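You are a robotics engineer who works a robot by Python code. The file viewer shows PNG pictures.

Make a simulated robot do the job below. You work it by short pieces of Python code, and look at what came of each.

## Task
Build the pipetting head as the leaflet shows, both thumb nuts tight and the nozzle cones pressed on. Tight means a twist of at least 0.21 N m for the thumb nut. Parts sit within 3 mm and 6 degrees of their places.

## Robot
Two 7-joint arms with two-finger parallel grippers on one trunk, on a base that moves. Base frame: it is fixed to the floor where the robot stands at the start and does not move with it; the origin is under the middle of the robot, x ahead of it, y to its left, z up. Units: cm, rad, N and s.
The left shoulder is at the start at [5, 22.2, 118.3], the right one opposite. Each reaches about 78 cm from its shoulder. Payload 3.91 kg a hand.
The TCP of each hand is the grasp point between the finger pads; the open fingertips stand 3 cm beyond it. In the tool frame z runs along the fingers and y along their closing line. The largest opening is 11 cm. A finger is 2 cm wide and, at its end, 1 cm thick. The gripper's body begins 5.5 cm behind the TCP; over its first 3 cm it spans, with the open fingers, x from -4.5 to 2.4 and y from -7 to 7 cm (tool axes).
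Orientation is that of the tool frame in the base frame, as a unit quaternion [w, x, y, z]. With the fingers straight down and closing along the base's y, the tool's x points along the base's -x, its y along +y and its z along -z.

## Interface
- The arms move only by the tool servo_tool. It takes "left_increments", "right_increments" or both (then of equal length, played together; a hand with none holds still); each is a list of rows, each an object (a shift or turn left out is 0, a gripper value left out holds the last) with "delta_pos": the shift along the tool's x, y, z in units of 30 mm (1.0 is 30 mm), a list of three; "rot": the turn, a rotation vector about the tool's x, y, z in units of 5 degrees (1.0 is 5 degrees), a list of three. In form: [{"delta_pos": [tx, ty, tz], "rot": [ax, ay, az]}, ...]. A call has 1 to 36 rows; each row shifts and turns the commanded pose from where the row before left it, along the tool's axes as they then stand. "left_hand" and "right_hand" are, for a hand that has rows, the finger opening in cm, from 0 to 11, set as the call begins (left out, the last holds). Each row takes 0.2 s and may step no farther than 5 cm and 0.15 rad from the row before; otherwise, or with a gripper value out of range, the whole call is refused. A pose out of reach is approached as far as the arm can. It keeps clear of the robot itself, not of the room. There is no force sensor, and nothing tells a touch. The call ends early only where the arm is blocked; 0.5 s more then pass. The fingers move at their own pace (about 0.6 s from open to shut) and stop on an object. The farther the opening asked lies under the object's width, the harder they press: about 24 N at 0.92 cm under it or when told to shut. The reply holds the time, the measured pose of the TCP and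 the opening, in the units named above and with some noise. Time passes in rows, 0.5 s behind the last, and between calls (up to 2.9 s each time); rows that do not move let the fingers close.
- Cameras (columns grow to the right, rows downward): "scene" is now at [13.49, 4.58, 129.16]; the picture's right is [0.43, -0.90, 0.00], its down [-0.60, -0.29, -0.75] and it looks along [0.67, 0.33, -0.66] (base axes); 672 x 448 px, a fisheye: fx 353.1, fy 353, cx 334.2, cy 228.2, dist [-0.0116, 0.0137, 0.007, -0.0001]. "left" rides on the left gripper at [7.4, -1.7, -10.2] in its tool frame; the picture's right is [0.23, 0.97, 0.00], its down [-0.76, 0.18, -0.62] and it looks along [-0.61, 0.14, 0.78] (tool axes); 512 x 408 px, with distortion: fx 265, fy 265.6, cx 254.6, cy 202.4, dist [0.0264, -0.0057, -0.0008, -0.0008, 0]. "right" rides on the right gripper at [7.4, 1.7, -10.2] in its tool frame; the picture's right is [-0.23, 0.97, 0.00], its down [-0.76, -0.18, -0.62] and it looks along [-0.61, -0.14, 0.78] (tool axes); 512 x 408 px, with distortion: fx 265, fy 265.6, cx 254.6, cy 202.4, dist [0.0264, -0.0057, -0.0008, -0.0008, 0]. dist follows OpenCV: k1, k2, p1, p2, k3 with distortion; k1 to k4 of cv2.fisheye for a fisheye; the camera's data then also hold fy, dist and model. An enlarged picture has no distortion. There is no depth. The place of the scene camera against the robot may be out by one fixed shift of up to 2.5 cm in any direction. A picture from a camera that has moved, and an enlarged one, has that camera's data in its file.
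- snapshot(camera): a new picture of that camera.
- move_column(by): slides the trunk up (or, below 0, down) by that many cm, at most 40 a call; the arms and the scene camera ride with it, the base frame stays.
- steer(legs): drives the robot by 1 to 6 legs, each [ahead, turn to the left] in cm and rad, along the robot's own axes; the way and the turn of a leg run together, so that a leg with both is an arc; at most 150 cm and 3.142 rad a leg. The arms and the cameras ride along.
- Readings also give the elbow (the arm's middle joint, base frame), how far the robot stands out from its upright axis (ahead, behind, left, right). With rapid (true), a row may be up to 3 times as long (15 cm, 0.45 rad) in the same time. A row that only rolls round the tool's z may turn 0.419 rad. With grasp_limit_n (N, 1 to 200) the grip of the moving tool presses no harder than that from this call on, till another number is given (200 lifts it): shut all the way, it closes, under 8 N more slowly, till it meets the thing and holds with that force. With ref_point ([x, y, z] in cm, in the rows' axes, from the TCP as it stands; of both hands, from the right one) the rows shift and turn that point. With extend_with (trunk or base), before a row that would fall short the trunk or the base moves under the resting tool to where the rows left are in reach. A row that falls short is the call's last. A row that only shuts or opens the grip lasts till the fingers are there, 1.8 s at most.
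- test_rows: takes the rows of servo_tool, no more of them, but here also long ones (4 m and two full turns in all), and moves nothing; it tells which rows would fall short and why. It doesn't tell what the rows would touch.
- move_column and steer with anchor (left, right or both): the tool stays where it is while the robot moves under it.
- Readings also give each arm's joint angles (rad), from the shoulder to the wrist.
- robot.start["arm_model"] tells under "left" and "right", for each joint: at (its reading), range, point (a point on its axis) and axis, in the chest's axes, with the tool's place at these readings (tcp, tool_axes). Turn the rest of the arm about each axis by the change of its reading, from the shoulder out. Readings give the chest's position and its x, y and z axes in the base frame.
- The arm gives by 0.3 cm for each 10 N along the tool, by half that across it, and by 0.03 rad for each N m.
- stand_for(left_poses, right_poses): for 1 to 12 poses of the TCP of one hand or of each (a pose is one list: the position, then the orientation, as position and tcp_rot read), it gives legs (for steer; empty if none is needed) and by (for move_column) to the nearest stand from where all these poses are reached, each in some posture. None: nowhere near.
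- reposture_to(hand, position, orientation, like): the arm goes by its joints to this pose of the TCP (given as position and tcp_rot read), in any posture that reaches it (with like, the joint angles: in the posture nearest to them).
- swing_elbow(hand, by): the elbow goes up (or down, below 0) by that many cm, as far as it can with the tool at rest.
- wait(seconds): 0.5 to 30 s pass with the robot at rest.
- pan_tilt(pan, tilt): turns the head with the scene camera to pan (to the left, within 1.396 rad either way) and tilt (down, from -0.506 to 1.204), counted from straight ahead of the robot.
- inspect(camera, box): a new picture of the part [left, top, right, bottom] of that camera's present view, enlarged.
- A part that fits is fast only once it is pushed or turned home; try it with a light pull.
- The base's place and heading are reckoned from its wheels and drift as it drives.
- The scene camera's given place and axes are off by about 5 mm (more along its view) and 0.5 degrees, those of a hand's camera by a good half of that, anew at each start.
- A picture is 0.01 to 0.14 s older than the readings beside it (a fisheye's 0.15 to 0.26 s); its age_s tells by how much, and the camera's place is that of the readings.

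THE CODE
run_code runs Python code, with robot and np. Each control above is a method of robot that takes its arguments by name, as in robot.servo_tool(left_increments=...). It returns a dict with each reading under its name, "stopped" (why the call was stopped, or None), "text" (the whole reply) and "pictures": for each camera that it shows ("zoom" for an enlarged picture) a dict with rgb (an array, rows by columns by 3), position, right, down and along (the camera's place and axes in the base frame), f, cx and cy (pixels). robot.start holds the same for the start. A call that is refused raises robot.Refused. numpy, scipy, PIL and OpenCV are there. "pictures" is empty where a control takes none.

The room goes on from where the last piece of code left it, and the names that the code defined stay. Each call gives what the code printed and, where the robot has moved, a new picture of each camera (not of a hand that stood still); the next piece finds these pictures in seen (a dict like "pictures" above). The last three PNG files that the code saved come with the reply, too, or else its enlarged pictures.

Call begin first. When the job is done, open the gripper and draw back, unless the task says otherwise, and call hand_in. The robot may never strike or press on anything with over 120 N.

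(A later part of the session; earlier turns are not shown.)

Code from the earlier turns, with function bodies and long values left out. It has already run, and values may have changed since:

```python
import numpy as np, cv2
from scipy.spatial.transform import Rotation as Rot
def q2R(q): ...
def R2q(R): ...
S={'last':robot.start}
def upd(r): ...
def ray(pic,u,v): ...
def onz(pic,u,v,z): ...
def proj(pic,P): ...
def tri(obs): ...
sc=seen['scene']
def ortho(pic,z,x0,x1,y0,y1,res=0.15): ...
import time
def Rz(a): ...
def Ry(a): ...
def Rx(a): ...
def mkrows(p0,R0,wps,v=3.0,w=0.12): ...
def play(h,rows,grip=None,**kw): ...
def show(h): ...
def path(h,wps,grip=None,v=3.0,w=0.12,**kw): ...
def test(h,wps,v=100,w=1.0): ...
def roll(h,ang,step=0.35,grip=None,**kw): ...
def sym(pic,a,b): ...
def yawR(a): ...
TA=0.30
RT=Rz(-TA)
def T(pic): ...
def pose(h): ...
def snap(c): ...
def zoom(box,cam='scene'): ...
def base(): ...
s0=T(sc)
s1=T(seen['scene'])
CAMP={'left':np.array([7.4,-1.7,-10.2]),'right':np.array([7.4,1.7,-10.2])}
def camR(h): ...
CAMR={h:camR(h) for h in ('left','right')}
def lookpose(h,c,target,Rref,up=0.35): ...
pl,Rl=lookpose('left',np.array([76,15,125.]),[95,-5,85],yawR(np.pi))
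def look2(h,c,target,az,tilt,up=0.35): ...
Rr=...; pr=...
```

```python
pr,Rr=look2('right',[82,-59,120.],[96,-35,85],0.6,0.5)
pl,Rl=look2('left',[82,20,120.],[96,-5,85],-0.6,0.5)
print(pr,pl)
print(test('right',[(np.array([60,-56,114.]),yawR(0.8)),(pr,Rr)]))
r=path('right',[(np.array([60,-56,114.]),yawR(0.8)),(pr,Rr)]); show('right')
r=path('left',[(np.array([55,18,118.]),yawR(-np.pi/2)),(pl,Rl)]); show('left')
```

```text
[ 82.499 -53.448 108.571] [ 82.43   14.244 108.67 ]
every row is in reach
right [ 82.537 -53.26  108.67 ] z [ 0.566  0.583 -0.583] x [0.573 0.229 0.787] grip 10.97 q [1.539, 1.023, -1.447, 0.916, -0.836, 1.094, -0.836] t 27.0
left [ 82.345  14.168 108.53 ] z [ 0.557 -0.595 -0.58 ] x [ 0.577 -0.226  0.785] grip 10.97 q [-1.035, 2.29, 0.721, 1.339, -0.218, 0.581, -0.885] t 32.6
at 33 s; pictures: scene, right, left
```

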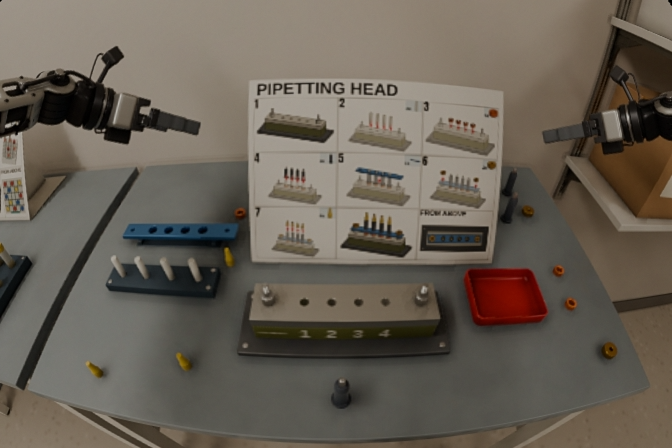

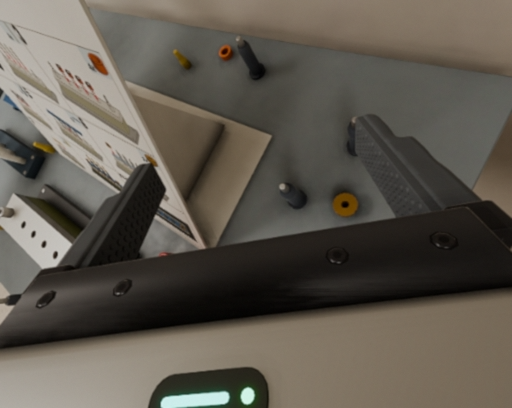

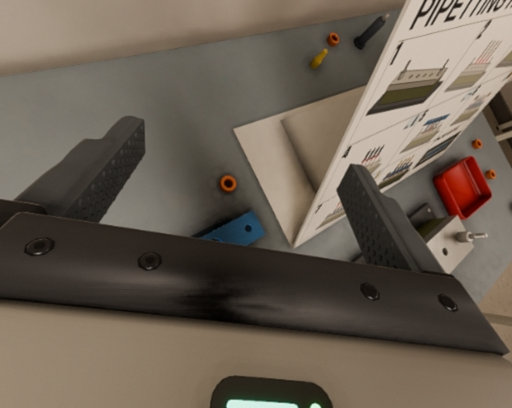

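```python
pr_=T(seen['right']); pl_=T(seen['left'])
for n,a,b in [('cone4',(187,66),(314,66)),('ring4',(225,52),(333,39)),('barrel4',(257,72),(360,43)),('barrel4top',(239,39),(386,16))]:
    print(n,tri([(pr_,*a),(pl_,*b)]))
for n,a in [('footR',(272,136)),('footRf',(212,248)),('wall1',(512,75)),('wall2',(100,10)),('barrel2',(297,199)),('nut2',(345,204)),('barrel3',(355,148))]: print(n,onz(pr_,*a,85))
for n,a in [('footL',(233,129)),('footLf',(294,247)),('wall1',(0,76)),('wall2',(400,8)),('ring1',(228,183))]: print(n,onz(pl_,*a,85))
z1=zoom([140,0,300,130],'right'); z2=zoom([280,0,420,110],'left'); z3=zoom([250,90,400,240],'right')
```

```text
cone4 (array([ 98.72 , -19.232,  86.267]), [0.001912375332642208, 0.0019123753326466706])
ring4 (array([102.434, -26.212,  86.764]), [0.03733423405770078, 0.03733423405769607])
barrel4 (array([100.688, -33.468,  86.35 ]), [0.06646326588262991, 0.06646326588261926])
barrel4top (array([100.849, -33.29 ,  92.712]), [0.01606566118381912, 0.016065661183800126])
footR [ 92.383 -40.129  85.   ]
footRf [ 73.385 -39.483  85.   ]
wall1 [107.463 -63.664  85.   ]
wall2 [106.822  15.851  85.   ]
barrel2 [ 85.319 -47.959  85.   ]
nut2 [ 87.235 -53.927  85.   ]
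barrel3 [ 94.482 -51.918  85.   ]
footL [93.199  0.517 85.   ]
footLf [73.208  0.297 85.   ]
wall1 [106.863  23.639  85.   ]
wall2 [107.473 -54.934  85.   ]
ring1 [86.088  5.218 85.   ]
at 33 s; pictures: 055_zoom.png, 056_zoom.png, 057_zoom.png
```

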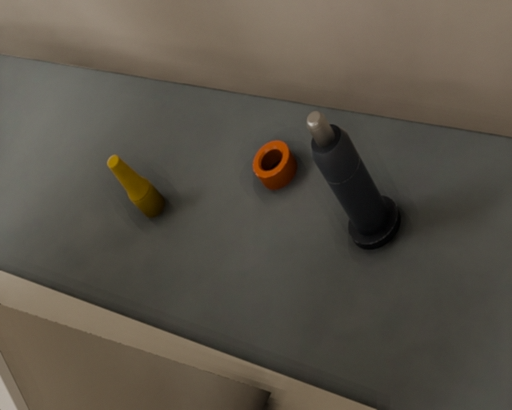

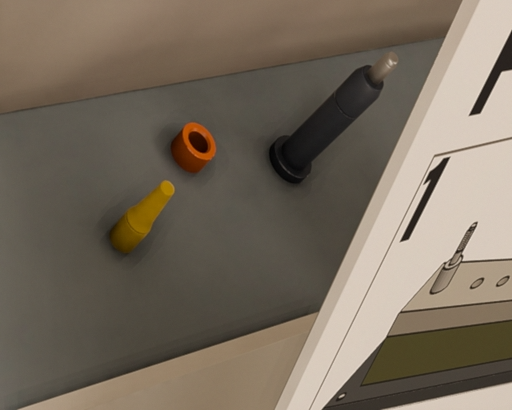

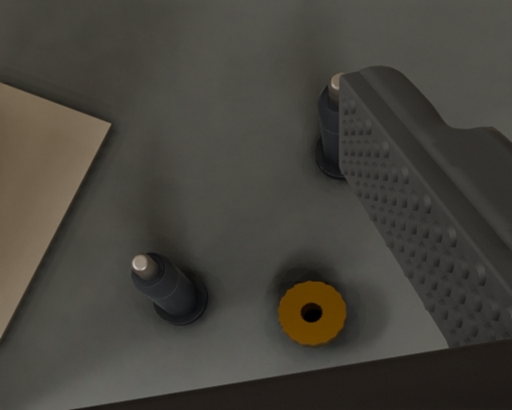

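```python
r=path('right',[(np.array([62,-56,114.]),yawR(0.8)),(np.array([54,-38,108.]),yawR(np.pi/2))]); show('right')
r=path('left',[(np.array([62,18,114.]),yawR(-0.8)),(np.array([56,10,108.]),yawR(-np.pi/2))]); show('left')
for i in range(5):
    r=upd(robot.wait(seconds=0.5)); print(r['left_position'],r['left_tcp_rot'],r['right_position'],r['right_tcp_rot'],r['chest position'])
for i in range(4):
    r=robot.snapshot(camera='left'); p=r['pictures']['left']; print(p['position'],list(p['along']),list(r.keys()))
t=time.time(); z=zoom([200,100,285,168],'left'); print(time.time()-t,{k:v for k,v in z.items() if k!='rgb'},z['rgb'].shape)
```

```text
right [ 53.782 -38.137 107.86 ] z [ 0.004 -0.005 -1.   ] x [ 0.002  1.    -0.005] grip 10.97 q [1.925, 1.203, -1.63, 2.243, -1.307, 1.703, -0.513] t 36.3
left [ 56.119   9.992 108.15 ] z [ 0.002 -0.003 -1.   ] x [ 0.002 -1.     0.003] grip 10.97 q [-0.485, 2.346, 0.599, 2.161, -1.007, 1.192, -0.675] t 39.9
[50.68, 26.11, 108.18] [-0.001, 0.806, -0.592, 0.0] [62.7, -20.57, 107.87] [0.002, 0.595, 0.804, 0.001] [24.04, -5.91, 118.41]
[50.68, 26.12, 108.18] [-0.001, 0.806, -0.591, 0.001] [62.7, -20.58, 107.87] [0.002, 0.595, 0.804, 0.001] [24.04, -5.91, 118.41]
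[50.68, 26.12, 108.18] [-0.001, 0.806, -0.591, 0.001] [62.7, -20.58, 107.87] [0.002, 0.595, 0.804, 0.001] [24.04, -5.91, 118.41]
[50.68, 26.12, 108.18] [-0.001, 0.806, -0.591, 0.001] [62.7, -20.58, 107.87] [0.002, 0.595, 0.804, 0.001] [24.04, -5.91, 118.41]
[50.68, 26.12, 108.18] [-0.001, 0.806, -0.591, 0.001] [62.7, -20.58, 107.87] [0.002, 0.595, 0.804, 0.001] [24.04, -5.91, 118.41]
[ 54.51  19.55 118.6 ] [np.float64(-0.3151), np.float64(0.5367), np.float64(-0.7827)] ['stopped', 'text', 'taken', 'pictures']
[ 54.51  19.55 118.6 ] [np.float64(-0.3151), np.float64(0.5367), np.float64(-0.7827)] ['stopped', 'text', 'taken', 'pictures']
[ 54.51  19.55 118.6 ] [np.float64(-0.3151), np.float64(0.5367), np.float64(-0.7827)] ['stopped', 'text', 'taken', 'pictures']
[ 54.51  19.55 118.6 ] [np.float64(-0.3151), np.float64(0.5367), np.float64(-0.7827)] ['stopped', 'text', 'taken', 'pictures']
0.5959255695343018 {'position': array([ 57.853,   2.568, 118.6  ]), 'right': array([-0.973, -0.231, -0.002]), 'down': array([-0.182,  0.761,  0.622]), 'along': array([-0.142,  0.606, -0.783]), 'f': 1599.2, 'cx': 328.7, 'cy': 614.7, 'age_s': 0.019} (410, 512, 3)
at 42 s; pictures: scene, right, left, 069_zoom.png
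```

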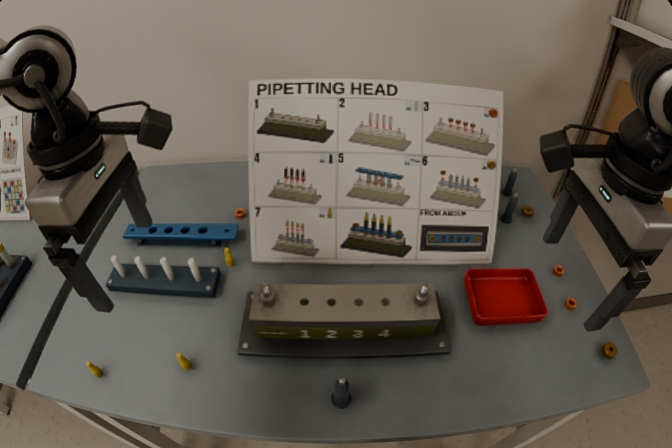

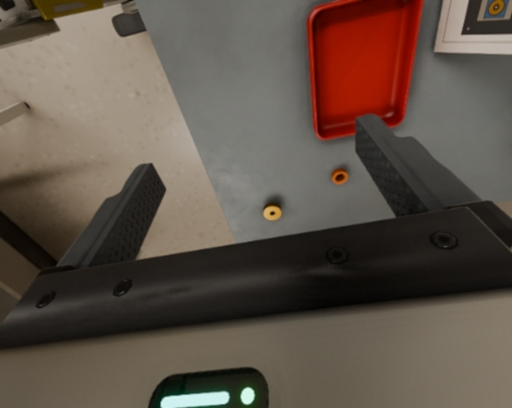

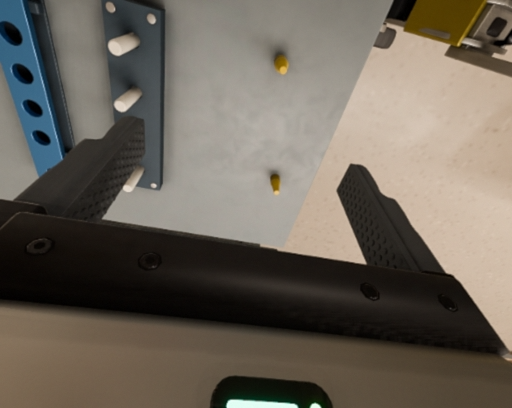

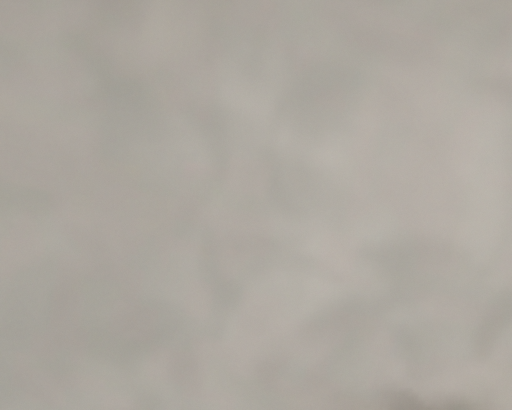

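```python
def err(h,p,R):
    p0,R0=pose(h); return np.array(p)-p0, Rot.from_matrix(R@R0.T).as_rotvec()
def goto(h,p,R,via=(),grip=None,v=3.0,w=0.12,tol=0.03,tolr=0.003,it=2,**kw):
    r=path(h,list(via)+[(np.array(p,float),R)],grip,v,w,**kw)
    for i in range(it):
        if r['stopped']: break
        e,er=err(h,p,R)
        if np.linalg.norm(e)<tol and np.linalg.norm(er)<tolr: break
        if np.linalg.norm(e)>1.5: print('far off',e,er); break
        r=path(h,[(np.array(p,float),R)])
    return r
r=goto('left',[62,-10,106],yawR(-np.pi/2)); show('left')
s=snap('scene')
z=zoom([228,270,342,384]); z2=zoom([345,270,459,384])
z3=zoom([150,0,360,168],'left')
```

```text
far off [ 2.162 -7.108 -0.8  ] [0.006 0.002 0.003]
left [ 59.838  -2.892 106.8  ] z [ 0.002 -0.006 -1.   ] x [-0.003 -1.     0.006] grip 10.97 q [-1.152, 2.564, 1.337, 1.93, -1.243, 1.45, -0.284] t 43.9
at 44 s; pictures: scene, left, 073_zoom.png, 074_zoom.png, 075_zoom.png
```

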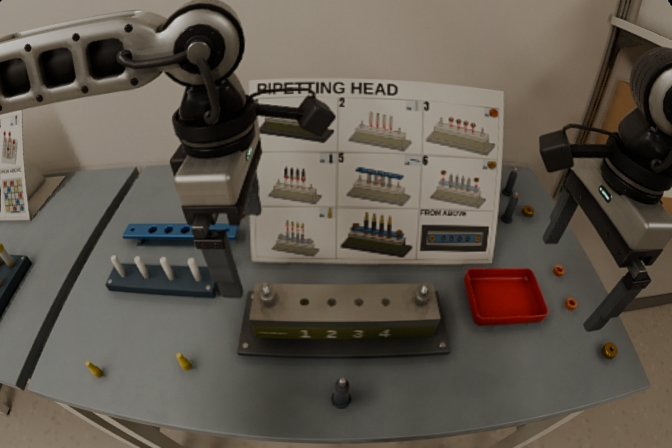

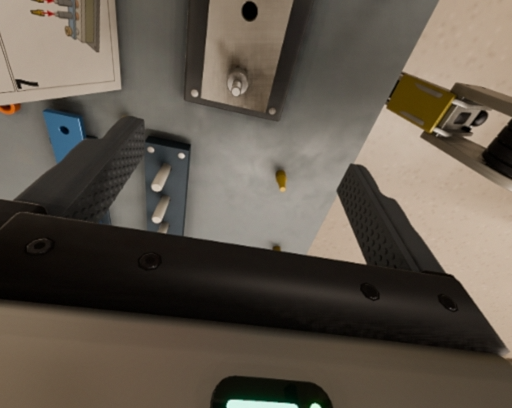

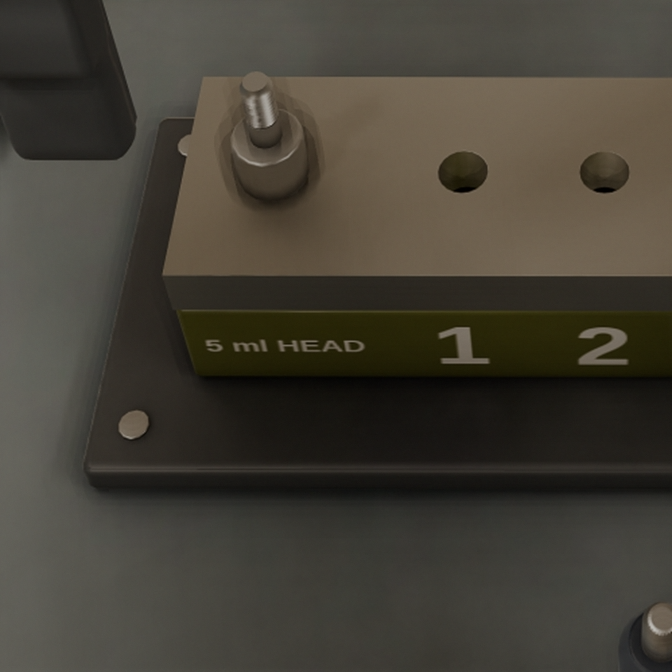

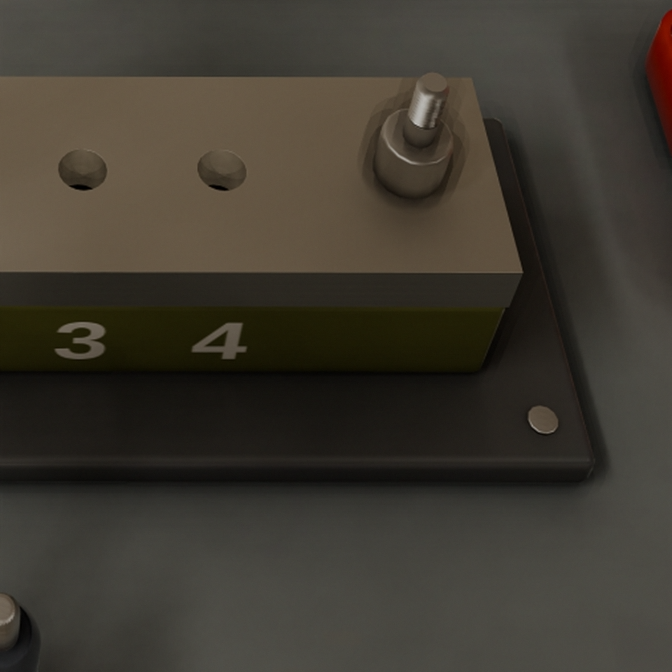

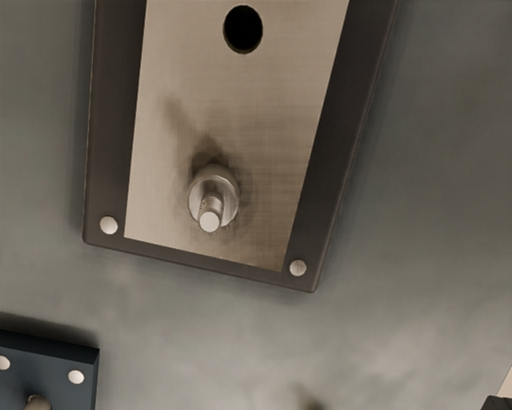

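```python
print(r['text'])
AM=robot.start['arm_model']
def fk(h,q):
    m=AM[h]; R=np.eye(3); t=np.zeros(3); pts=[]; axs=[]
    for i in range(7):
        a=np.array(m['axis'][i]); a=a/np.linalg.norm(a); p=np.array(m['point'][i])
        pts.append(R@p+t); axs.append(R@a)
        Ri=Rot.from_rotvec(a*(q[i]-m['at'][i])).as_matrix()
        t=R@(p-Ri@p)+t; R=R@Ri
    return R@np.array(m['tcp'])+t, R@np.array(m['tool_axes']).T, np.array(pts), np.array(axs)
def chest():
    r=S['last']; return RT@np.array(r['chest position']), RT@np.array(r['chest axes']).T
for h in ('left','right'):
    c,Rc=chest(); p,R,pts,_=fk(h,S['last'][h+'_joint angles']); print(c+Rc@p,pose(h)[0],Rot.from_matrix((Rc@R)@pose(h)[1].T).as_rotvec())
q=S['last']['right_joint angles']
print(fk('left',q)[:3]);print(fk('right',q)[:3])
```

```text
t: 43.9
left_position: [58.02, 14.92, 106.8]
left_tcp_rot: [0.001, 0.804, -0.595, 0.003]
left_grip_width: 10.97
left_joint angles: [-1.152, 2.564, 1.337, 1.93, -1.243, 1.45, -0.284]
left_elbow: [40.65, 37.89, 128.25]
left hand out of reach, approached as far as the arm can: row 5 (row 5: joint 1, 2 at its end (1 is at the shoulder); short by 1.6 cm and 0.0 rad)
right_position: [62.63, -20.54, 107.91]
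right_tcp_rot: [0.002, 0.595, 0.804, 0.001]
right_grip_width: 10.97
right_joint angles: [1.923, 1.203, -1.63, 2.241, -1.306, 1.703, -0.511]
right_elbow: [54.46, -47.76, 122.53]
left joints allow a turn about the tool's z of: [2.618, -3.142]
trunk travel left (down, up): [-42.6, 5.7]
robot x, y, heading: [23.99, -5.8, 0.305]
stands out: [45.7, 29.3, 43.2, 55.4]
chest position: [24.01, -5.93, 118.4]
chest axes: [[0.955, 0.2967, 0.0003], [-0.2967, 0.955, 0.0001], [-0.0003, -0.0002, 1.0]]
head pan, tilt: [0.002, 0.752]
[ 59.874  -3.007 106.863] [ 59.838  -2.892 106.8  ] [ 0.002 -0.    -0.001]
[ 53.89  -38.256 107.934] [ 53.763 -38.131 107.91 ] [ 0.     0.001 -0.004]
(array([ 32.675,  25.537, -10.48 ]), array([[ 0.008, -1.   ,  0.002],
       [-1.   , -0.008,  0.002],
       [-0.002, -0.002, -1.   ]]), array([[ 5.   , 15.78 ,  0.   ],
       [ 5.   , 22.22 ,  0.   ],
       [ 8.013, 30.555,  1.107],
       [16.83 , 49.278,  4.214],
       [22.999, 42.356,  5.953],
       [32.631, 25.499,  8.52 ],
       [32.642, 25.51 ,  3.02 ]]))
(array([ 32.669, -25.536, -10.473]), array([[ 0.008,  1.   ,  0.002],
       [ 1.   , -0.008, -0.002],
       [-0.002,  0.002, -1.   ]]), array([[  5.   , -15.78 ,   0.   ],
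       [  5.   , -22.22 ,   0.   ],
       [  8.008, -30.551,   1.103],
       [ 16.829, -49.272,   4.221],
       [ 22.999, -42.357,   5.952],
       [ 32.626, -25.498,   8.527],
       [ 32.64 , -25.509,   3.027]]))
at 44 s; pictures: none, as the robot has not moved
```

```python
def repost(h,p,R,like=None):
    a=dict(hand=h,position=[float(x) for x in RT.T@np.array(p,float)],orientation=[float(x) for x in R2q(RT.T@R)])
    if like is not None: a['like']=[float(x) for x in like]
    return upd(robot.reposture_to(**a))
r=path('left',[(np.array([53,13,112.]),yawR(-np.pi/2))]); show('left')
r=repost('left',[53,13,112.],yawR(-np.pi/2),[2.0,1.2,-1.55,2.24,-1.2,1.8,-0.5]); print(r['text']); show('left')
```

```text
left [ 52.725  12.926 112.32 ] z [-0.004 -0.005 -1.   ] x [ 0.004 -1.     0.005] grip 10.97 q [-0.728, 1.977, 1.126, 2.213, -1.114, 1.658, -0.571] t 45.7
t: 51.2
left_position: [46.76, 28.07, 112.06]
left_tcp_rot: [0.0, 0.806, -0.593, -0.001]
left_grip_width: 10.97
left_joint angles: [1.937, 1.194, -1.499, 2.217, -1.208, 1.813, -0.499]
left_elbow: [25.61, 46.03, 123.61]
right_position: [62.68, -20.54, 107.86]
right_tcp_rot: [0.002, 0.595, 0.804, 0.0]
right_grip_width: 10.97
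right_joint angles: [1.895, 1.204, -1.611, 2.246, -1.318, 1.703, -0.511]
right_elbow: [54.49, -48.04, 122.67]
trunk travel left (down, up): [-42.6, 5.7]
robot x, y, heading: [24.0, -5.8, 0.305]
stands out: [39.7, 29.3, 55.3, 55.4]
chest position: [24.01, -5.79, 118.62]
chest axes: [[0.955, 0.2967, -0.0001], [-0.2967, 0.955, 0.0001], [0.0001, 0.0, 1.0]]
head pan, tilt: [0.002, 0.752]
left [ 52.967  12.998 112.06 ] z [-0.001  0.002 -1.   ] x [ 0.002 -1.    -0.002] grip 10.97 q [1.937, 1.194, -1.499, 2.217, -1.208, 1.813, -0.499] t 51.2
at 51 s; pictures: scene, left
```

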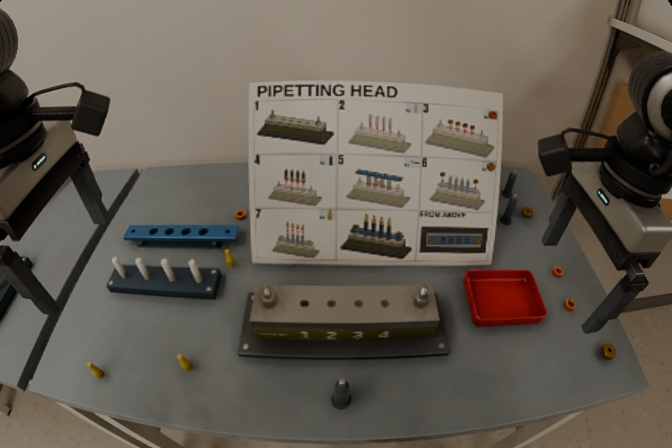

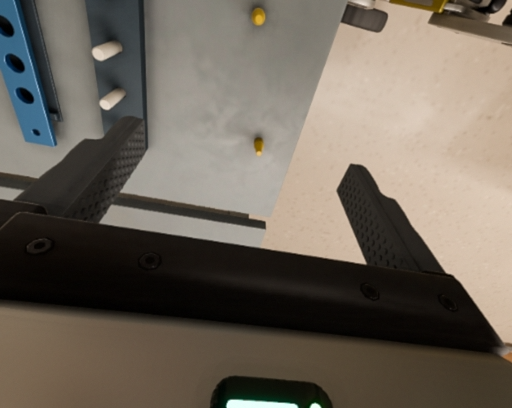

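```python
print('S1',tri([(z,133,424),(z3,298,268)]))
print('H1',tri([(z,463,172),(z3,242,29)]))
print('stud',tri([(z,255,82),(z3,209,221)]))
print('cornerFL',tri([(z,163,275),(z3,282,270)]))
print('cornerBL',tri([(z,202,77),(z3,124,237)]))
H1,_=tri([(z,463,172),(z3,242,29)]); S1,_=tri([(z,133,424),(z3,298,268)])
print(onz(z,604,172,H1[2]),onz(z2,82,170,H1[2]),onz(z2,222,170,H1[2]),onz(z2,543,419,S1[2]),onz(z3,109,225,S1[2]))
print(onz(z,438,172,H1[2])-onz(z,488,172,H1[2]),onz(z,118,424,S1[2])-onz(z,149,424,S1[2]))
from scipy.ndimage import map_coordinates, gaussian_filter1d, gaussian_filter
from scipy.optimize import least_squares
def fitcirc(pic,C,r,pol=0,win=0.35,n=72,chan=None,arc=None,it=3,fixr=False):
    """circle in the plane z=C[2]; pol=+1: brighter outside, -1: brighter inside"""
    im=pic['rgb'].astype(float)
    g=im.mean(2) if chan is None else im@np.array(chan,float)
    g=gaussian_filter(g,0.8)
    C=np.array(C,float); th=np.linspace(0,2*np.pi,n,endpoint=False) if arc is None else np.linspace(arc[0],arc[1],n)
    r0=r
    for k in range(it):
        rs=np.linspace(max(r-win,0.03),r+win,61)
        P=C[None,None]+rs[None,:,None]*np.stack([np.cos(th),np.sin(th),0*th],1)[:,None]
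        uv=proj(pic,P.reshape(-1,3))
        I=map_coordinates(g,[uv[:,1],uv[:,0]],order=1,mode='nearest').reshape(len(th),-1)
        D=gaussian_filter1d(I,1.5,axis=1,order=1)
        D=np.abs(D) if pol==0 else D*pol
        j=D[:,2:-2].argmax(1)+2; ii=np.arange(len(th))
        den=D[ii,j-1]-2*D[ii,j]+D[ii,j+1]; den[np.abs(den)<1e-9]=-1
        rr=rs[j]+np.clip(0.5*(D[ii,j-1]-D[ii,j+1])/den,-1,1)*(rs[1]-rs[0])
        E=C[None,:2]+rr[:,None]*np.stack([np.cos(th),np.sin(th)],1)
        if fixr:
            s=least_squares(lambda x:np.linalg.norm(E-x[:2],axis=1)-r0,C[:2],loss='cauchy',f_scale=0.015); C[:2]=s.x
        else:
            s=least_squares(lambda x:np.linalg.norm(E-x[:2],axis=1)-x[2],[C[0],C[1],np.median(rr)],loss='cauchy',f_scale=0.015)
            C[:2]=s.x[:2]; r=s.x[2]
        win=max(win*0.55,0.06)
    return C,r,float(np.mean(np.abs(s.fun)<0.02))
print(fitcirc(z,H1,0.53,1),fitcirc(z3,H1,0.53,1),fitcirc(z,S1,0.35,-1),fitcirc(z3,S1,0.35,-1))
```

```text
S1 (array([57.272, -0.582, 87.118]), [0.14634411121354426, 0.1463441112135361])
H1 (array([61.696, -8.857, 91.347]), [0.06088459582676054, 0.06088459582676189])
stud (array([61.647, -4.012, 95.04 ]), [0.14577599552753137, 0.14577599552752665])
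cornerFL (array([58.534, -1.893, 91.799]), [0.14071072961609452, 0.1407107296160931])
cornerBL (array([64.761, -1.617, 91.226]), [0.17666396994129654, 0.17666396994129155])
[ 61.705 -12.286  91.347] [ 61.691 -15.803  91.347] [ 61.702 -19.325  91.347] [ 57.268 -27.291  87.118] [65.992 -0.405 87.118]
[-0.004  1.238  0.   ] [-0.002  0.761  0.   ]
(array([61.708, -8.784, 91.347]), np.float64(0.6081501970723503), 1.0) (array([61.679, -8.905, 91.347]), np.float64(0.6470133237173533), 1.0) (array([57.237, -0.741, 87.118]), np.float64(0.36561731638696315), 1.0) (array([57.3  , -0.443, 87.118]), np.float64(0.3737302149705054), 0.9861111111111112)
at 51 s; pictures: none, as the robot has not moved
```

```python
LM={'H1':([61.7,-8.85,91.25],0.62,1),'H2':([61.7,-12.35,91.25],0.62,1),'H3':([61.7,-15.85,91.25],0.62,1),'H4':([61.7,-19.35,91.25],0.62,1),
    'S1':([57.3,-0.55,87.0],0.37,-1),'S2':([66.0,-0.55,87.0],0.37,-1),'S3':([57.3,-27.5,87.0],0.37,-1),'S4':([66.0,-27.5,87.0],0.37,-1)}
VIS={'left':np.array([[8,8],[504,8],[504,255],[455,255],[365,155],[335,165],[325,200],[355,255],[135,215],[155,150],[150,108],[110,110],[8,185]],np.float32),
     'right':np.array([[8,8],[504,8],[504,185],[400,110],[350,108],[345,150],[380,208],[150,248],[175,200],[168,158],[135,155],[50,255],[8,255]],np.float32)}
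def zoomat(cam,raw,P,half=43):
    u,v=proj(raw,P); H,W=raw['rgb'].shape[:2]
    hw=half; hh=half*0.8 if cam!='scene' else half
    u=min(max(u,hw),W-hw); v=min(max(v,hh),H-hh)
    return zoom([u-hw,v-hh,u+hw,v+hh],cam)
OBS={'left':[],'right':[]}
def collect(h,LM=LM,store=None):
    raw=snap(h); got=[]; p,R=pose(h)
    for k,(C,r,pol) in LM.items():
        if (np.array(C)-raw['position'])@raw['along']<3: continue
        u,v=proj(raw,C)
        if cv2.pointPolygonTest(VIS[h],(float(u),float(v)),True)<8: continue
        zz=zoomat(h,raw,C)
        c,rr,q=fitcirc(zz,C,r,pol,win=0.45,it=4)
        if q>0.85 and abs(rr-r)<0.07:
            uv=proj(zz,c)
            (OBS[h] if store is None else store).append(dict(k=k,pic={a:b for a,b in zz.items() if a!='rgb'},uv=uv,p=p,R=R,r=rr,c=c,t=S['last']['t']))
            got.append(f'{k}{c[:2].round(2)}')
        else: got.append(k+'x')
    print(' '.join(got))
goto('right',[50,-50,110],yawR(np.pi/2),it=0)
def viewpose(h,target,az,dist,tilt=0.0,side=0.0,up=0.3):
    R=yawR(az)@Ry(tilt)@Rx(side)
    v=R@CAMR[h]@np.array([0,-np.sin(up),np.cos(up)])
    c=np.array(target,float)-dist*v
    return c-R@CAMP[h],R
plan=[(-1.57,24,0,0,-9),(-1.57,32,0,0,-12),(-2.3,24,0,0,-10),(-3.0,26,0,0,-10),(-2.0,24,0.35,0,-12),(-1.57,25,-0.25,0.2,-10),(-0.8,24,0,0,-12),(0,26,0.1,0,-14),(0.8,24,0,0,-14),(1.4,24,0,0,-16)]
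for az,dist,tl,sd,l in plan:
    p,R=viewpose('left',[61.7,l,91],az,dist,tl,sd); print(p,R[:,2])
for az,dist,tl,sd,l in plan[:6]:
    p,R=viewpose('left',[61.7,l,91],az,dist,tl,sd)
    t=test('left',[(p,R)])
    if 'every row' not in t: print(t); continue
    goto('left',p,R,it=0); upd(robot.wait(seconds=0.5)); show('left'); collect('left')
```

```text
[ 61.966 -10.115 103.152] [ 0.  0. -1.]
[ 62.623 -15.953 110.603] [ 0.  0. -1.]
[ 61.154 -11.008 103.152] [ 0.  0. -1.]
[ 59.954 -10.682 105.015] [ 0.  0. -1.]
[ 63.239  -9.274 102.798] [-0.143 -0.312 -0.939]
[ 59.444 -14.616 103.127] [ 0.198  0.243 -0.95 ]
[ 62.667 -12.616 103.152] [ 0.  0. -1.]
[ 62.117 -13.571 105.127] [ 0.1    0.    -0.995]
[ 62.287 -13.015 103.152] [ 0.  0. -1.]
[ 61.629 -14.856 103.152] [ 0.  0. -1.]
left [ 62.083 -10.014 103.09 ] z [ 0.002  0.001 -1.   ] x [ 0.002 -1.    -0.001] grip 10.97 q [1.716, 0.346, -1.627, 1.728, -1.438, 1.545, -0.194] t 55.4
H1[61.4 -8.5] H2[ 61.41 -12.31] H3[ 61.43 -16.13] S1x S2x
left [ 62.544 -15.903 110.79 ] z [-0.001  0.002 -1.   ] x [ 0.002 -1.    -0.002] grip 10.97 q [1.834, 0.138, -1.524, 1.489, -1.318, 1.674, -0.201] t 57.1
H1x H2[ 61.52 -12.05] H3[ 61.54 -15.8 ] H4[ 61.56 -19.56] S1x S2x
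left [ 61.056 -11.204 103.1  ] z [ 0.002 -0.006 -1.   ] x [-0.67  -0.742  0.003] grip 10.97 q [1.674, 0.323, -1.571, 1.745, -1.47, 1.58, -0.883] t 59.4
H1[61.65 -8.63] H2[ 61.68 -12.43] H3[ 61.7  -16.23] S2x
left [ 60.252 -10.589 104.85 ] z [ 0.002 -0.    -1.   ] x [-0.99  -0.143 -0.002] grip 10.97 q [1.707, 0.342, -1.531, 1.785, -1.429, 1.627, -1.55] t 61.4
H1[61.38 -8.94] H2[ 61.41 -12.73] H3x H4x S1x S2x S4x
left [ 62.941  -9.306 102.9  ] z [-0.146 -0.309 -0.94 ] x [-0.39  -0.855  0.342] grip 10.97 q [1.581, 0.513, -1.501, 1.695, -1.293, 1.408, -0.833] t 63.9
H1[61.35 -8.81] H2[ 61.37 -12.62] H3[ 61.39 -16.43] H4x S1x
left [ 59.621 -14.591 103.03 ] z [ 0.199  0.241 -0.95 ] x [ 0.002 -0.969 -0.245] grip 10.97 q [1.824, 0.059, -1.721, 1.712, -1.525, 1.662, 0.028] t 66.3
H1x H2[ 61.71 -11.92] H3[ 61.73 -15.74] S1[57.21 -0.19] S2x
at 66 s; pictures: scene, right, left, 134_zoom.png, 135_zoom.png, 136_zoom.png
```

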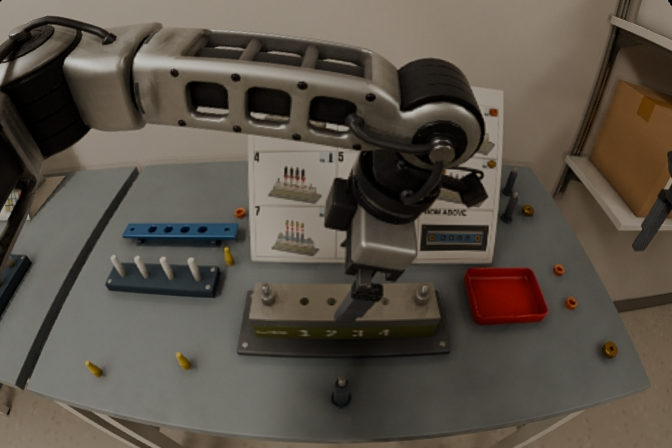

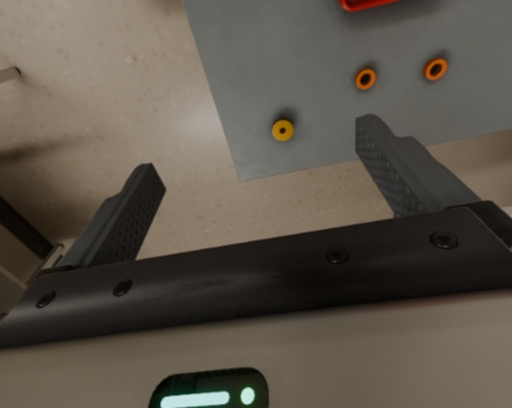

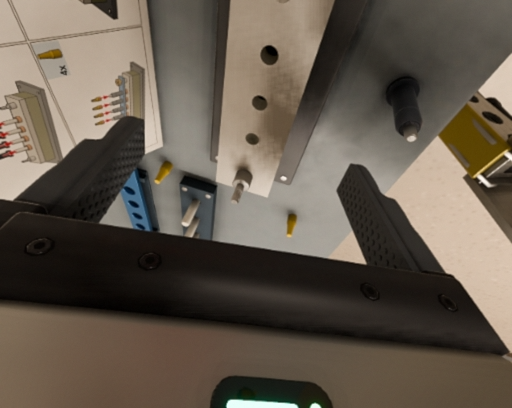

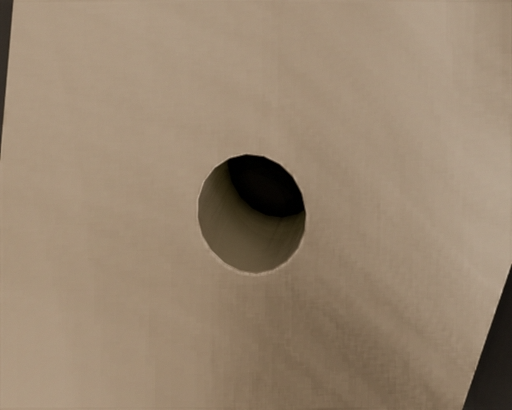

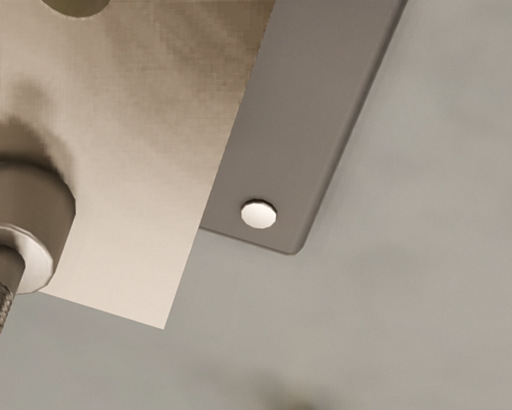

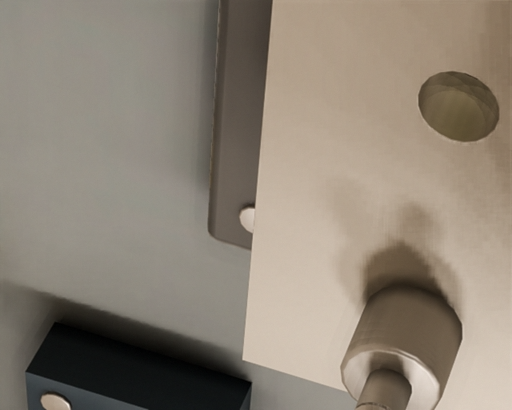

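```python
def cam_corr(pic,x):
    d=dict(pic); Rc=np.stack([pic['right'],pic['down'],pic['along']],1)
    U,_,Vt=np.linalg.svd(Rc); Rc=U@Vt
    d['position']=pic['position']+Rc@x[:3]
    Rn=Rc@Rot.from_rotvec(x[3:6]).as_matrix()
    d['right'],d['down'],d['along']=Rn.T
    if len(x)>6:
        d['f']=pic['f']*(1+x[6])
        if 'fy' in pic: d['fy']=pic['fy']*(1+x[6])
    return d
def solveBA(obs_by_h,usef=False,verbose=True):
    hs=[h for h in obs_by_h if obs_by_h[h]]
    ks=sorted({o['k'] for h in hs for o in obs_by_h[h]})
    nx=7 if usef else 6
    x0=np.concatenate([np.zeros(nx*len(hs))]+[np.array(LM[k][0],float) for k in ks])
    def res(x,prior=True):
        out=[]
        for i,h in enumerate(hs):
            xc=x[nx*i:nx*i+nx]
            for o in obs_by_h[h]:
                j=nx*len(hs)+3*ks.index(o['k']); P=x[j:j+3]
                pc=cam_corr(o['pic'],xc)
                out+=list((proj(pc,P)-o['uv'])/pc['f']*((P-pc['position'])@pc['along']))
            if prior: out+=list(xc[:3]/0.3*0.02)+list(xc[3:6]/0.005*0.02)
        if prior: out+=list((x[nx*len(hs):]-x0[nx*len(hs):])*0.002)
        return np.array(out)
    s=least_squares(res,x0,loss='soft_l1',f_scale=0.03,x_scale='jac')
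    X={h:s.x[nx*i:nx*i+nx] for i,h in enumerate(hs)}
    P={k:s.x[nx*len(hs)+3*j:nx*len(hs)+3*j+3] for j,k in enumerate(ks)}
    rr=res(s.x,False).reshape(-1,2)
    if verbose:
        print('rms',np.sqrt((rr**2).mean()),'max',np.abs(rr).max())
        for h in hs: print(h,X[h][:3],X[h][3:]*1000)
        for k in ks: print(k,P[k])
    return X,P,rr
X,P,rr=solveBA(OBS)
for k in LM:
    if k[0]=='H': LM[k]=(P[k],0.585,1)
    else: LM[k]=([LM[k][0][0],LM[k][0][1],P['H1'][2]-4.4],0.36,-1)
for az,dist,tl,sd,l in plan[6:]+[(0.3,30,0,0,-14),(-1.57,22,0.1,0,-17)]:
    p,R=viewpose('left',[61.7,l,92.3],az,dist,tl,sd)
    t=test('left',[(p,R)])
    if 'every row' not in t: print(t); continue
    goto('left',p,R,it=0); upd(robot.wait(seconds=0.5)); show('left'); collect('left')
X,P,rr=solveBA(OBS)
print(np.c_[[o['t'] for o in OBS['left']],rr])
```

```text
rms 0.04419651425859883 max 0.12128731948633274
left [0.159 0.109 0.636] [ 2.405  7.231 -2.026]
H1 [61.177 -8.776 92.35 ]
H2 [ 61.224 -12.318  92.313]
H3 [ 61.273 -15.878  92.386]
H4 [ 61.212 -19.297  91.303]
S1 [56.896 -0.401 87.183]
left [ 62.608 -12.615 104.47 ] z [ 0.002  0.003 -1.   ] x [ 0.693 -0.721 -0.001] grip 10.97 q [1.761, 0.255, -1.627, 1.634, -1.388, 1.555, 0.565] t 68.8
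H1[61.57 -8.57] H2[ 61.58 -12.17] H3[ 61.63 -15.79] H4x S1x S3x
left [ 62.115 -13.771 106.52 ] z [ 0.095 -0.002 -0.996] x [0.996 0.004 0.095] grip 10.97 q [1.845, 0.237, -1.658, 1.691, -1.401, 1.504, 1.443] t 71.1
H1[61.4  -8.46] H2[ 61.4  -12.08] H3[ 61.44 -15.69] H4x S2x S4[ 65.85 -27.43]
left [ 62.158 -12.853 104.35 ] z [ 0.002  0.    -1.   ] x [0.698 0.716 0.002] grip 10.97 q [1.824, 0.246, -1.71, 1.649, -1.335, 1.478, 2.175] t 73.3
H1[61.11 -8.3 ] H2[ 61.12 -11.94] H3[ 61.16 -15.53] H4x S3x
left [ 61.803 -14.879 104.4  ] z [ 0.003  0.007 -1.   ] x [0.169 0.986 0.007] grip 10.97 q [1.873, 0.173, -1.759, 1.609, -1.279, 1.435, 2.786] t 75.5
H1x H2[ 60.87 -12.02] H3[ 60.89 -15.62] H4x S3x S4x
left [ 64.359 -12.236 110.11 ] z [-0.002 -0.004 -1.   ] x [ 0.954  0.298 -0.003] grip 10.97 q [1.869, 0.243, -1.607, 1.513, -1.281, 1.62, 1.573] t 78.4
H1[61.25 -8.31] H2[ 61.25 -11.93] H3[ 61.3  -15.52] H4[ 60.94 -19.55] S1x S3x S4x
left [ 61.905 -16.512 102.6  ] z [-0.002 -0.098 -0.995] x [-0.003 -0.995  0.098] grip 10.97 q [1.648, 0.201, -1.56, 1.62, -1.478, 1.496, -0.154] t 82.5
H1[61.51 -8.85] H2[ 61.53 -12.45] H3[ 61.56 -16.11] H4x
rms 0.043134998731600885 max 0.12056996082335837
left [0.173 0.239 0.446] [4.88 3.17 6.13]
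H1 [61.22  -8.748 92.316]
H2 [ 61.228 -12.326  92.323]
H3 [ 61.242 -15.905  92.352]
H4 [ 61.275 -19.478  92.406]
S1 [56.991 -0.814 87.718]
S4 [ 65.618 -27.677  88.076]
[[55.4   -0.037 -0.015]
 [55.4   -0.041 -0.009]
 [55.4   -0.054  0.006]
 [57.1    0.032 -0.017]
 [57.1    0.027 -0.011]
 [57.1    0.004  0.003]
 [59.4    0.091 -0.084]
 [59.4    0.089 -0.098]
 [59.4    0.075 -0.105]
 [61.4    0.011  0.073]
 [61.4    0.015  0.081]
 [63.9   -0.004 -0.007]
 [63.9   -0.007  0.002]
 [63.9   -0.01   0.01 ]
 [66.3    0.011  0.044]
 [66.3   -0.002  0.039]
 [66.3   -0.     0.   ]
 [68.8    0.022 -0.038]
 [68.8    0.033 -0.049]
 [68.8    0.042 -0.056]
 [71.1   -0.12   0.003]
 [71.1   -0.121 -0.006]
 [71.1   -0.117 -0.014]
 [71.1   -0.    -0.   ]
 [73.3   -0.012  0.02 ]
 [73.3   -0.019  0.011]
 [73.3   -0.019  0.018]
 [75.5    0.027  0.027]
 [75.5    0.039  0.032]
 [78.4   -0.     0.004]
 [78.4   -0.009 -0.001]
 [78.4   -0.008  0.002]
 [78.4    0.005 -0.003]
 [82.5   -0.013  0.015]
 [82.5   -0.01   0.004]
 [82.5   -0.015  0.005]]
at 82 s; pictures: scene, left, 193_zoom.png, 194_zoom.png, 195_zoom.png
```

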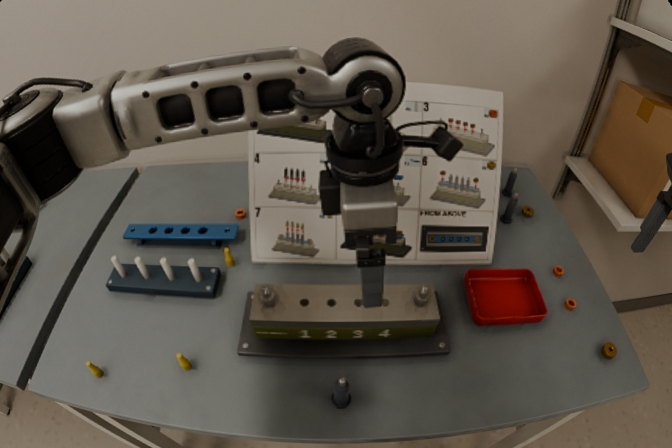

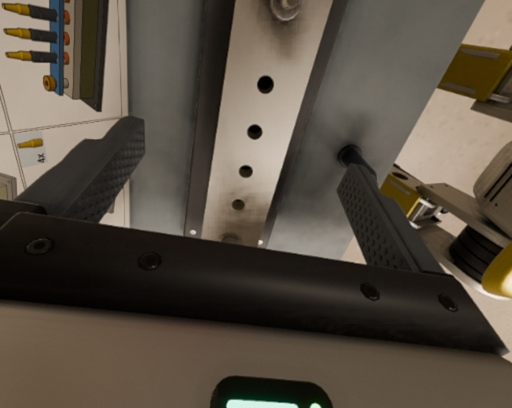

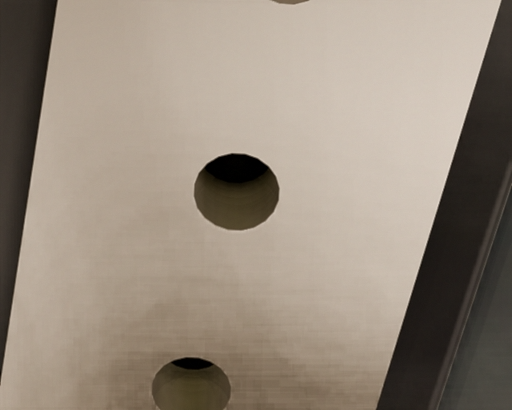

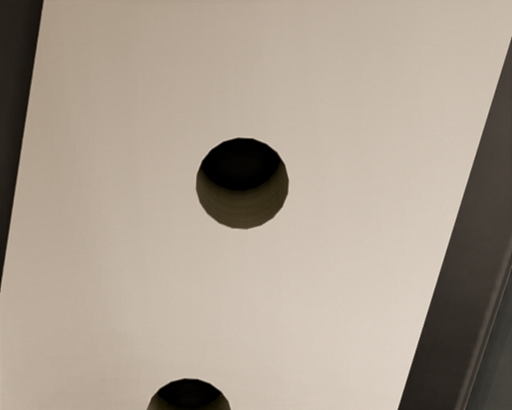

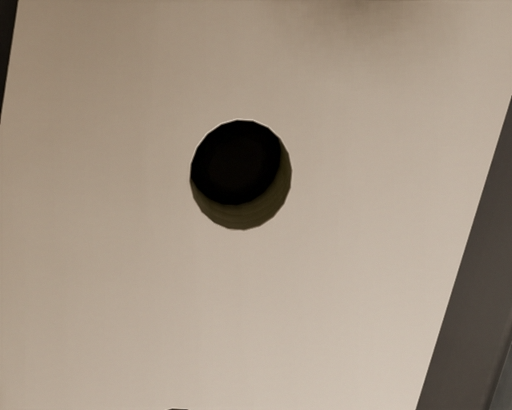

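```python
for i,k in enumerate(['H1','H2','H3','H4']): LM[k]=(np.array([61.22+0.015*i,-8.73-3.6*i,92.3]),0.585,1)
def holes_obs(h,keys=('H1','H2','H3','H4'),X_=None):
    raw=snap(h); out=[]
    for k in keys:
        C,r,pol=LM[k]
        zz=cam_corr(zoomat(h,raw,C),X[h])
        c,rr,q=fitcirc(zz,C,r,pol,win=0.3,it=4)
        if q<0.85 or abs(rr-r)>0.05:
            c,rr,q=fitcirc(zz,C,r,0,win=0.2,it=4)
        if q>0.8 and abs(rr-r)<0.05: out.append((k,zz,proj(zz,c),rr))
    return out
def camfix(ob,Rfix=None):
    def res(t):
        o=[]
        for k,zz,uv,rr in ob:
            d=dict(zz); d['position']=t
            if Rfix is not None: d['right'],d['down'],d['along']=Rfix.T
            o+=list(proj(d,LM[k][0])-uv)
        return o
    s=least_squares(res,ob[0][1]['position']); return s.x,np.abs(s.fun).max()
def nudge(h,dp,grip=None,n=1,**kw):
    p,R=pose(h); return play(h,[{'delta_pos':[float(x) for x in R.T@np.array(dp,float)/3/n]}]*n,grip,**kw)
goto('left',[61.2,-16,103],yawR(-np.pi/2),it=0)
Rfix=None; cum=np.zeros(3); T0=None
for dp in [(0,0,0),(0.1,0,0),(0.1,0,0),(0,0.1,0),(0,0.1,0),(0,0,0.3),(-0.2,0,0),(0,-0.2,0),(0,0,-0.3),(0,0,2),(0,0,-2),(0,2,0),(0,-2,0)]:
    nudge('left',dp); cum+=dp
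    ob=holes_obs('left'); zz=ob[0][1]; Rc=np.stack([zz['right'],zz['down'],zz['along']],1)
    if Rfix is None: Rfix=Rc; p00=pose('left')[0]
    t,m=camfix(ob,Rfix)
    if T0 is None: T0=t
    print(cum,'read-cmd',pose('left')[0]-p00-cum,'vis-cmd',t-T0-cum,len(ob),round(m,2),'rot',Rot.from_matrix(Rc@Rfix.T).as_rotvec()*1000, 'chest',chest()[0])
```

```text
[0. 0. 0.] read-cmd [0. 0. 0.] vis-cmd [0. 0. 0.] 4 0.87 rot [0. 0. 0.] chest [ 21.281 -12.654 118.39 ]
[0.1 0.  0. ] read-cmd [ 0.126 -0.049  0.01 ] vis-cmd [ 0.05  -0.111 -0.055] 4 0.63 rot [ 2.095  0.314 -0.086] chest [ 21.281 -12.654 118.39 ]
[0.2 0.  0. ] read-cmd [ 0.204 -0.083 -0.03 ] vis-cmd [ 0.111 -0.05  -0.077] 4 0.79 rot [-0.558 -0.405  0.303] chest [ 21.284 -12.645 118.39 ]
[0.2 0.1 0. ] read-cmd [ 0.115 -0.03  -0.08 ] vis-cmd [ 0.109 -0.064 -0.091] 4 0.78 rot [-0.294  1.383 -0.877] chest [ 21.284 -12.645 118.39 ]
[0.2 0.2 0. ] read-cmd [ 0.115 -0.13  -0.08 ] vis-cmd [ 0.106 -0.159 -0.092] 4 0.7 rot [-0.289  1.373 -1.085] chest [ 21.284 -12.645 118.39 ]
[0.2 0.2 0.3] read-cmd [ 0.159  0.013 -0.04 ] vis-cmd [ 0.106 -0.135 -0.083] 4 0.8 rot [ 0.183  0.18  -0.417] chest [ 21.274 -12.642 118.39 ]
[0.  0.2 0.3] read-cmd [ 0.191 -0.091 -0.   ] vis-cmd [ 0.147 -0.159 -0.079] 4 0.72 rot [ 0.295  0.156 -1.149] chest [ 21.284 -12.645 118.39 ]
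[0.  0.  0.3] read-cmd [ 0.338  0.011 -0.09 ] vis-cmd [ 0.151 -0.045 -0.078] 4 0.75 rot [ 0.323 -0.683 -0.822] chest [ 21.284 -12.645 118.39 ]
[0. 0. 0.] read-cmd [ 0.27  -0.209 -0.1  ] vis-cmd [ 0.159 -0.058 -0.11 ] 4 0.74 rot [ 0.596 -2.371  0.298] chest [ 21.274 -12.642 118.39 ]
[0. 0. 2.] read-cmd [ 0.187 -0.037 -0.01 ] vis-cmd [ 0.067  0.031 -0.068] 4 0.53 rot [ 0.168  0.375 -1.221] chest [ 21.29  -12.657 118.39 ]
[0. 0. 0.] read-cmd [ 0.249  0.164 -0.15 ] vis-cmd [ 0.215  0.052 -0.156] 4 0.7 rot [-0.669  0.541 -2.068] chest [ 21.292 -12.72  118.33 ]
[0. 2. 0.] read-cmd [ 0.144  0.091 -0.06 ] vis-cmd [ 0.167  0.    -0.108] 4 0.73 rot [-0.332 -2.058 -0.292] chest [ 21.298 -12.733 118.33 ]
[0. 0. 0.] read-cmd [ 0.096  0.075 -0.07 ] vis-cmd [ 0.031 -0.064 -0.043] 4 0.96 rot [0.919 0.913 0.004] chest [ 21.295 -12.711 118.33 ]
at 90 s; pictures: scene, left, 273_zoom.png, 274_zoom.png, 275_zoom.png
```

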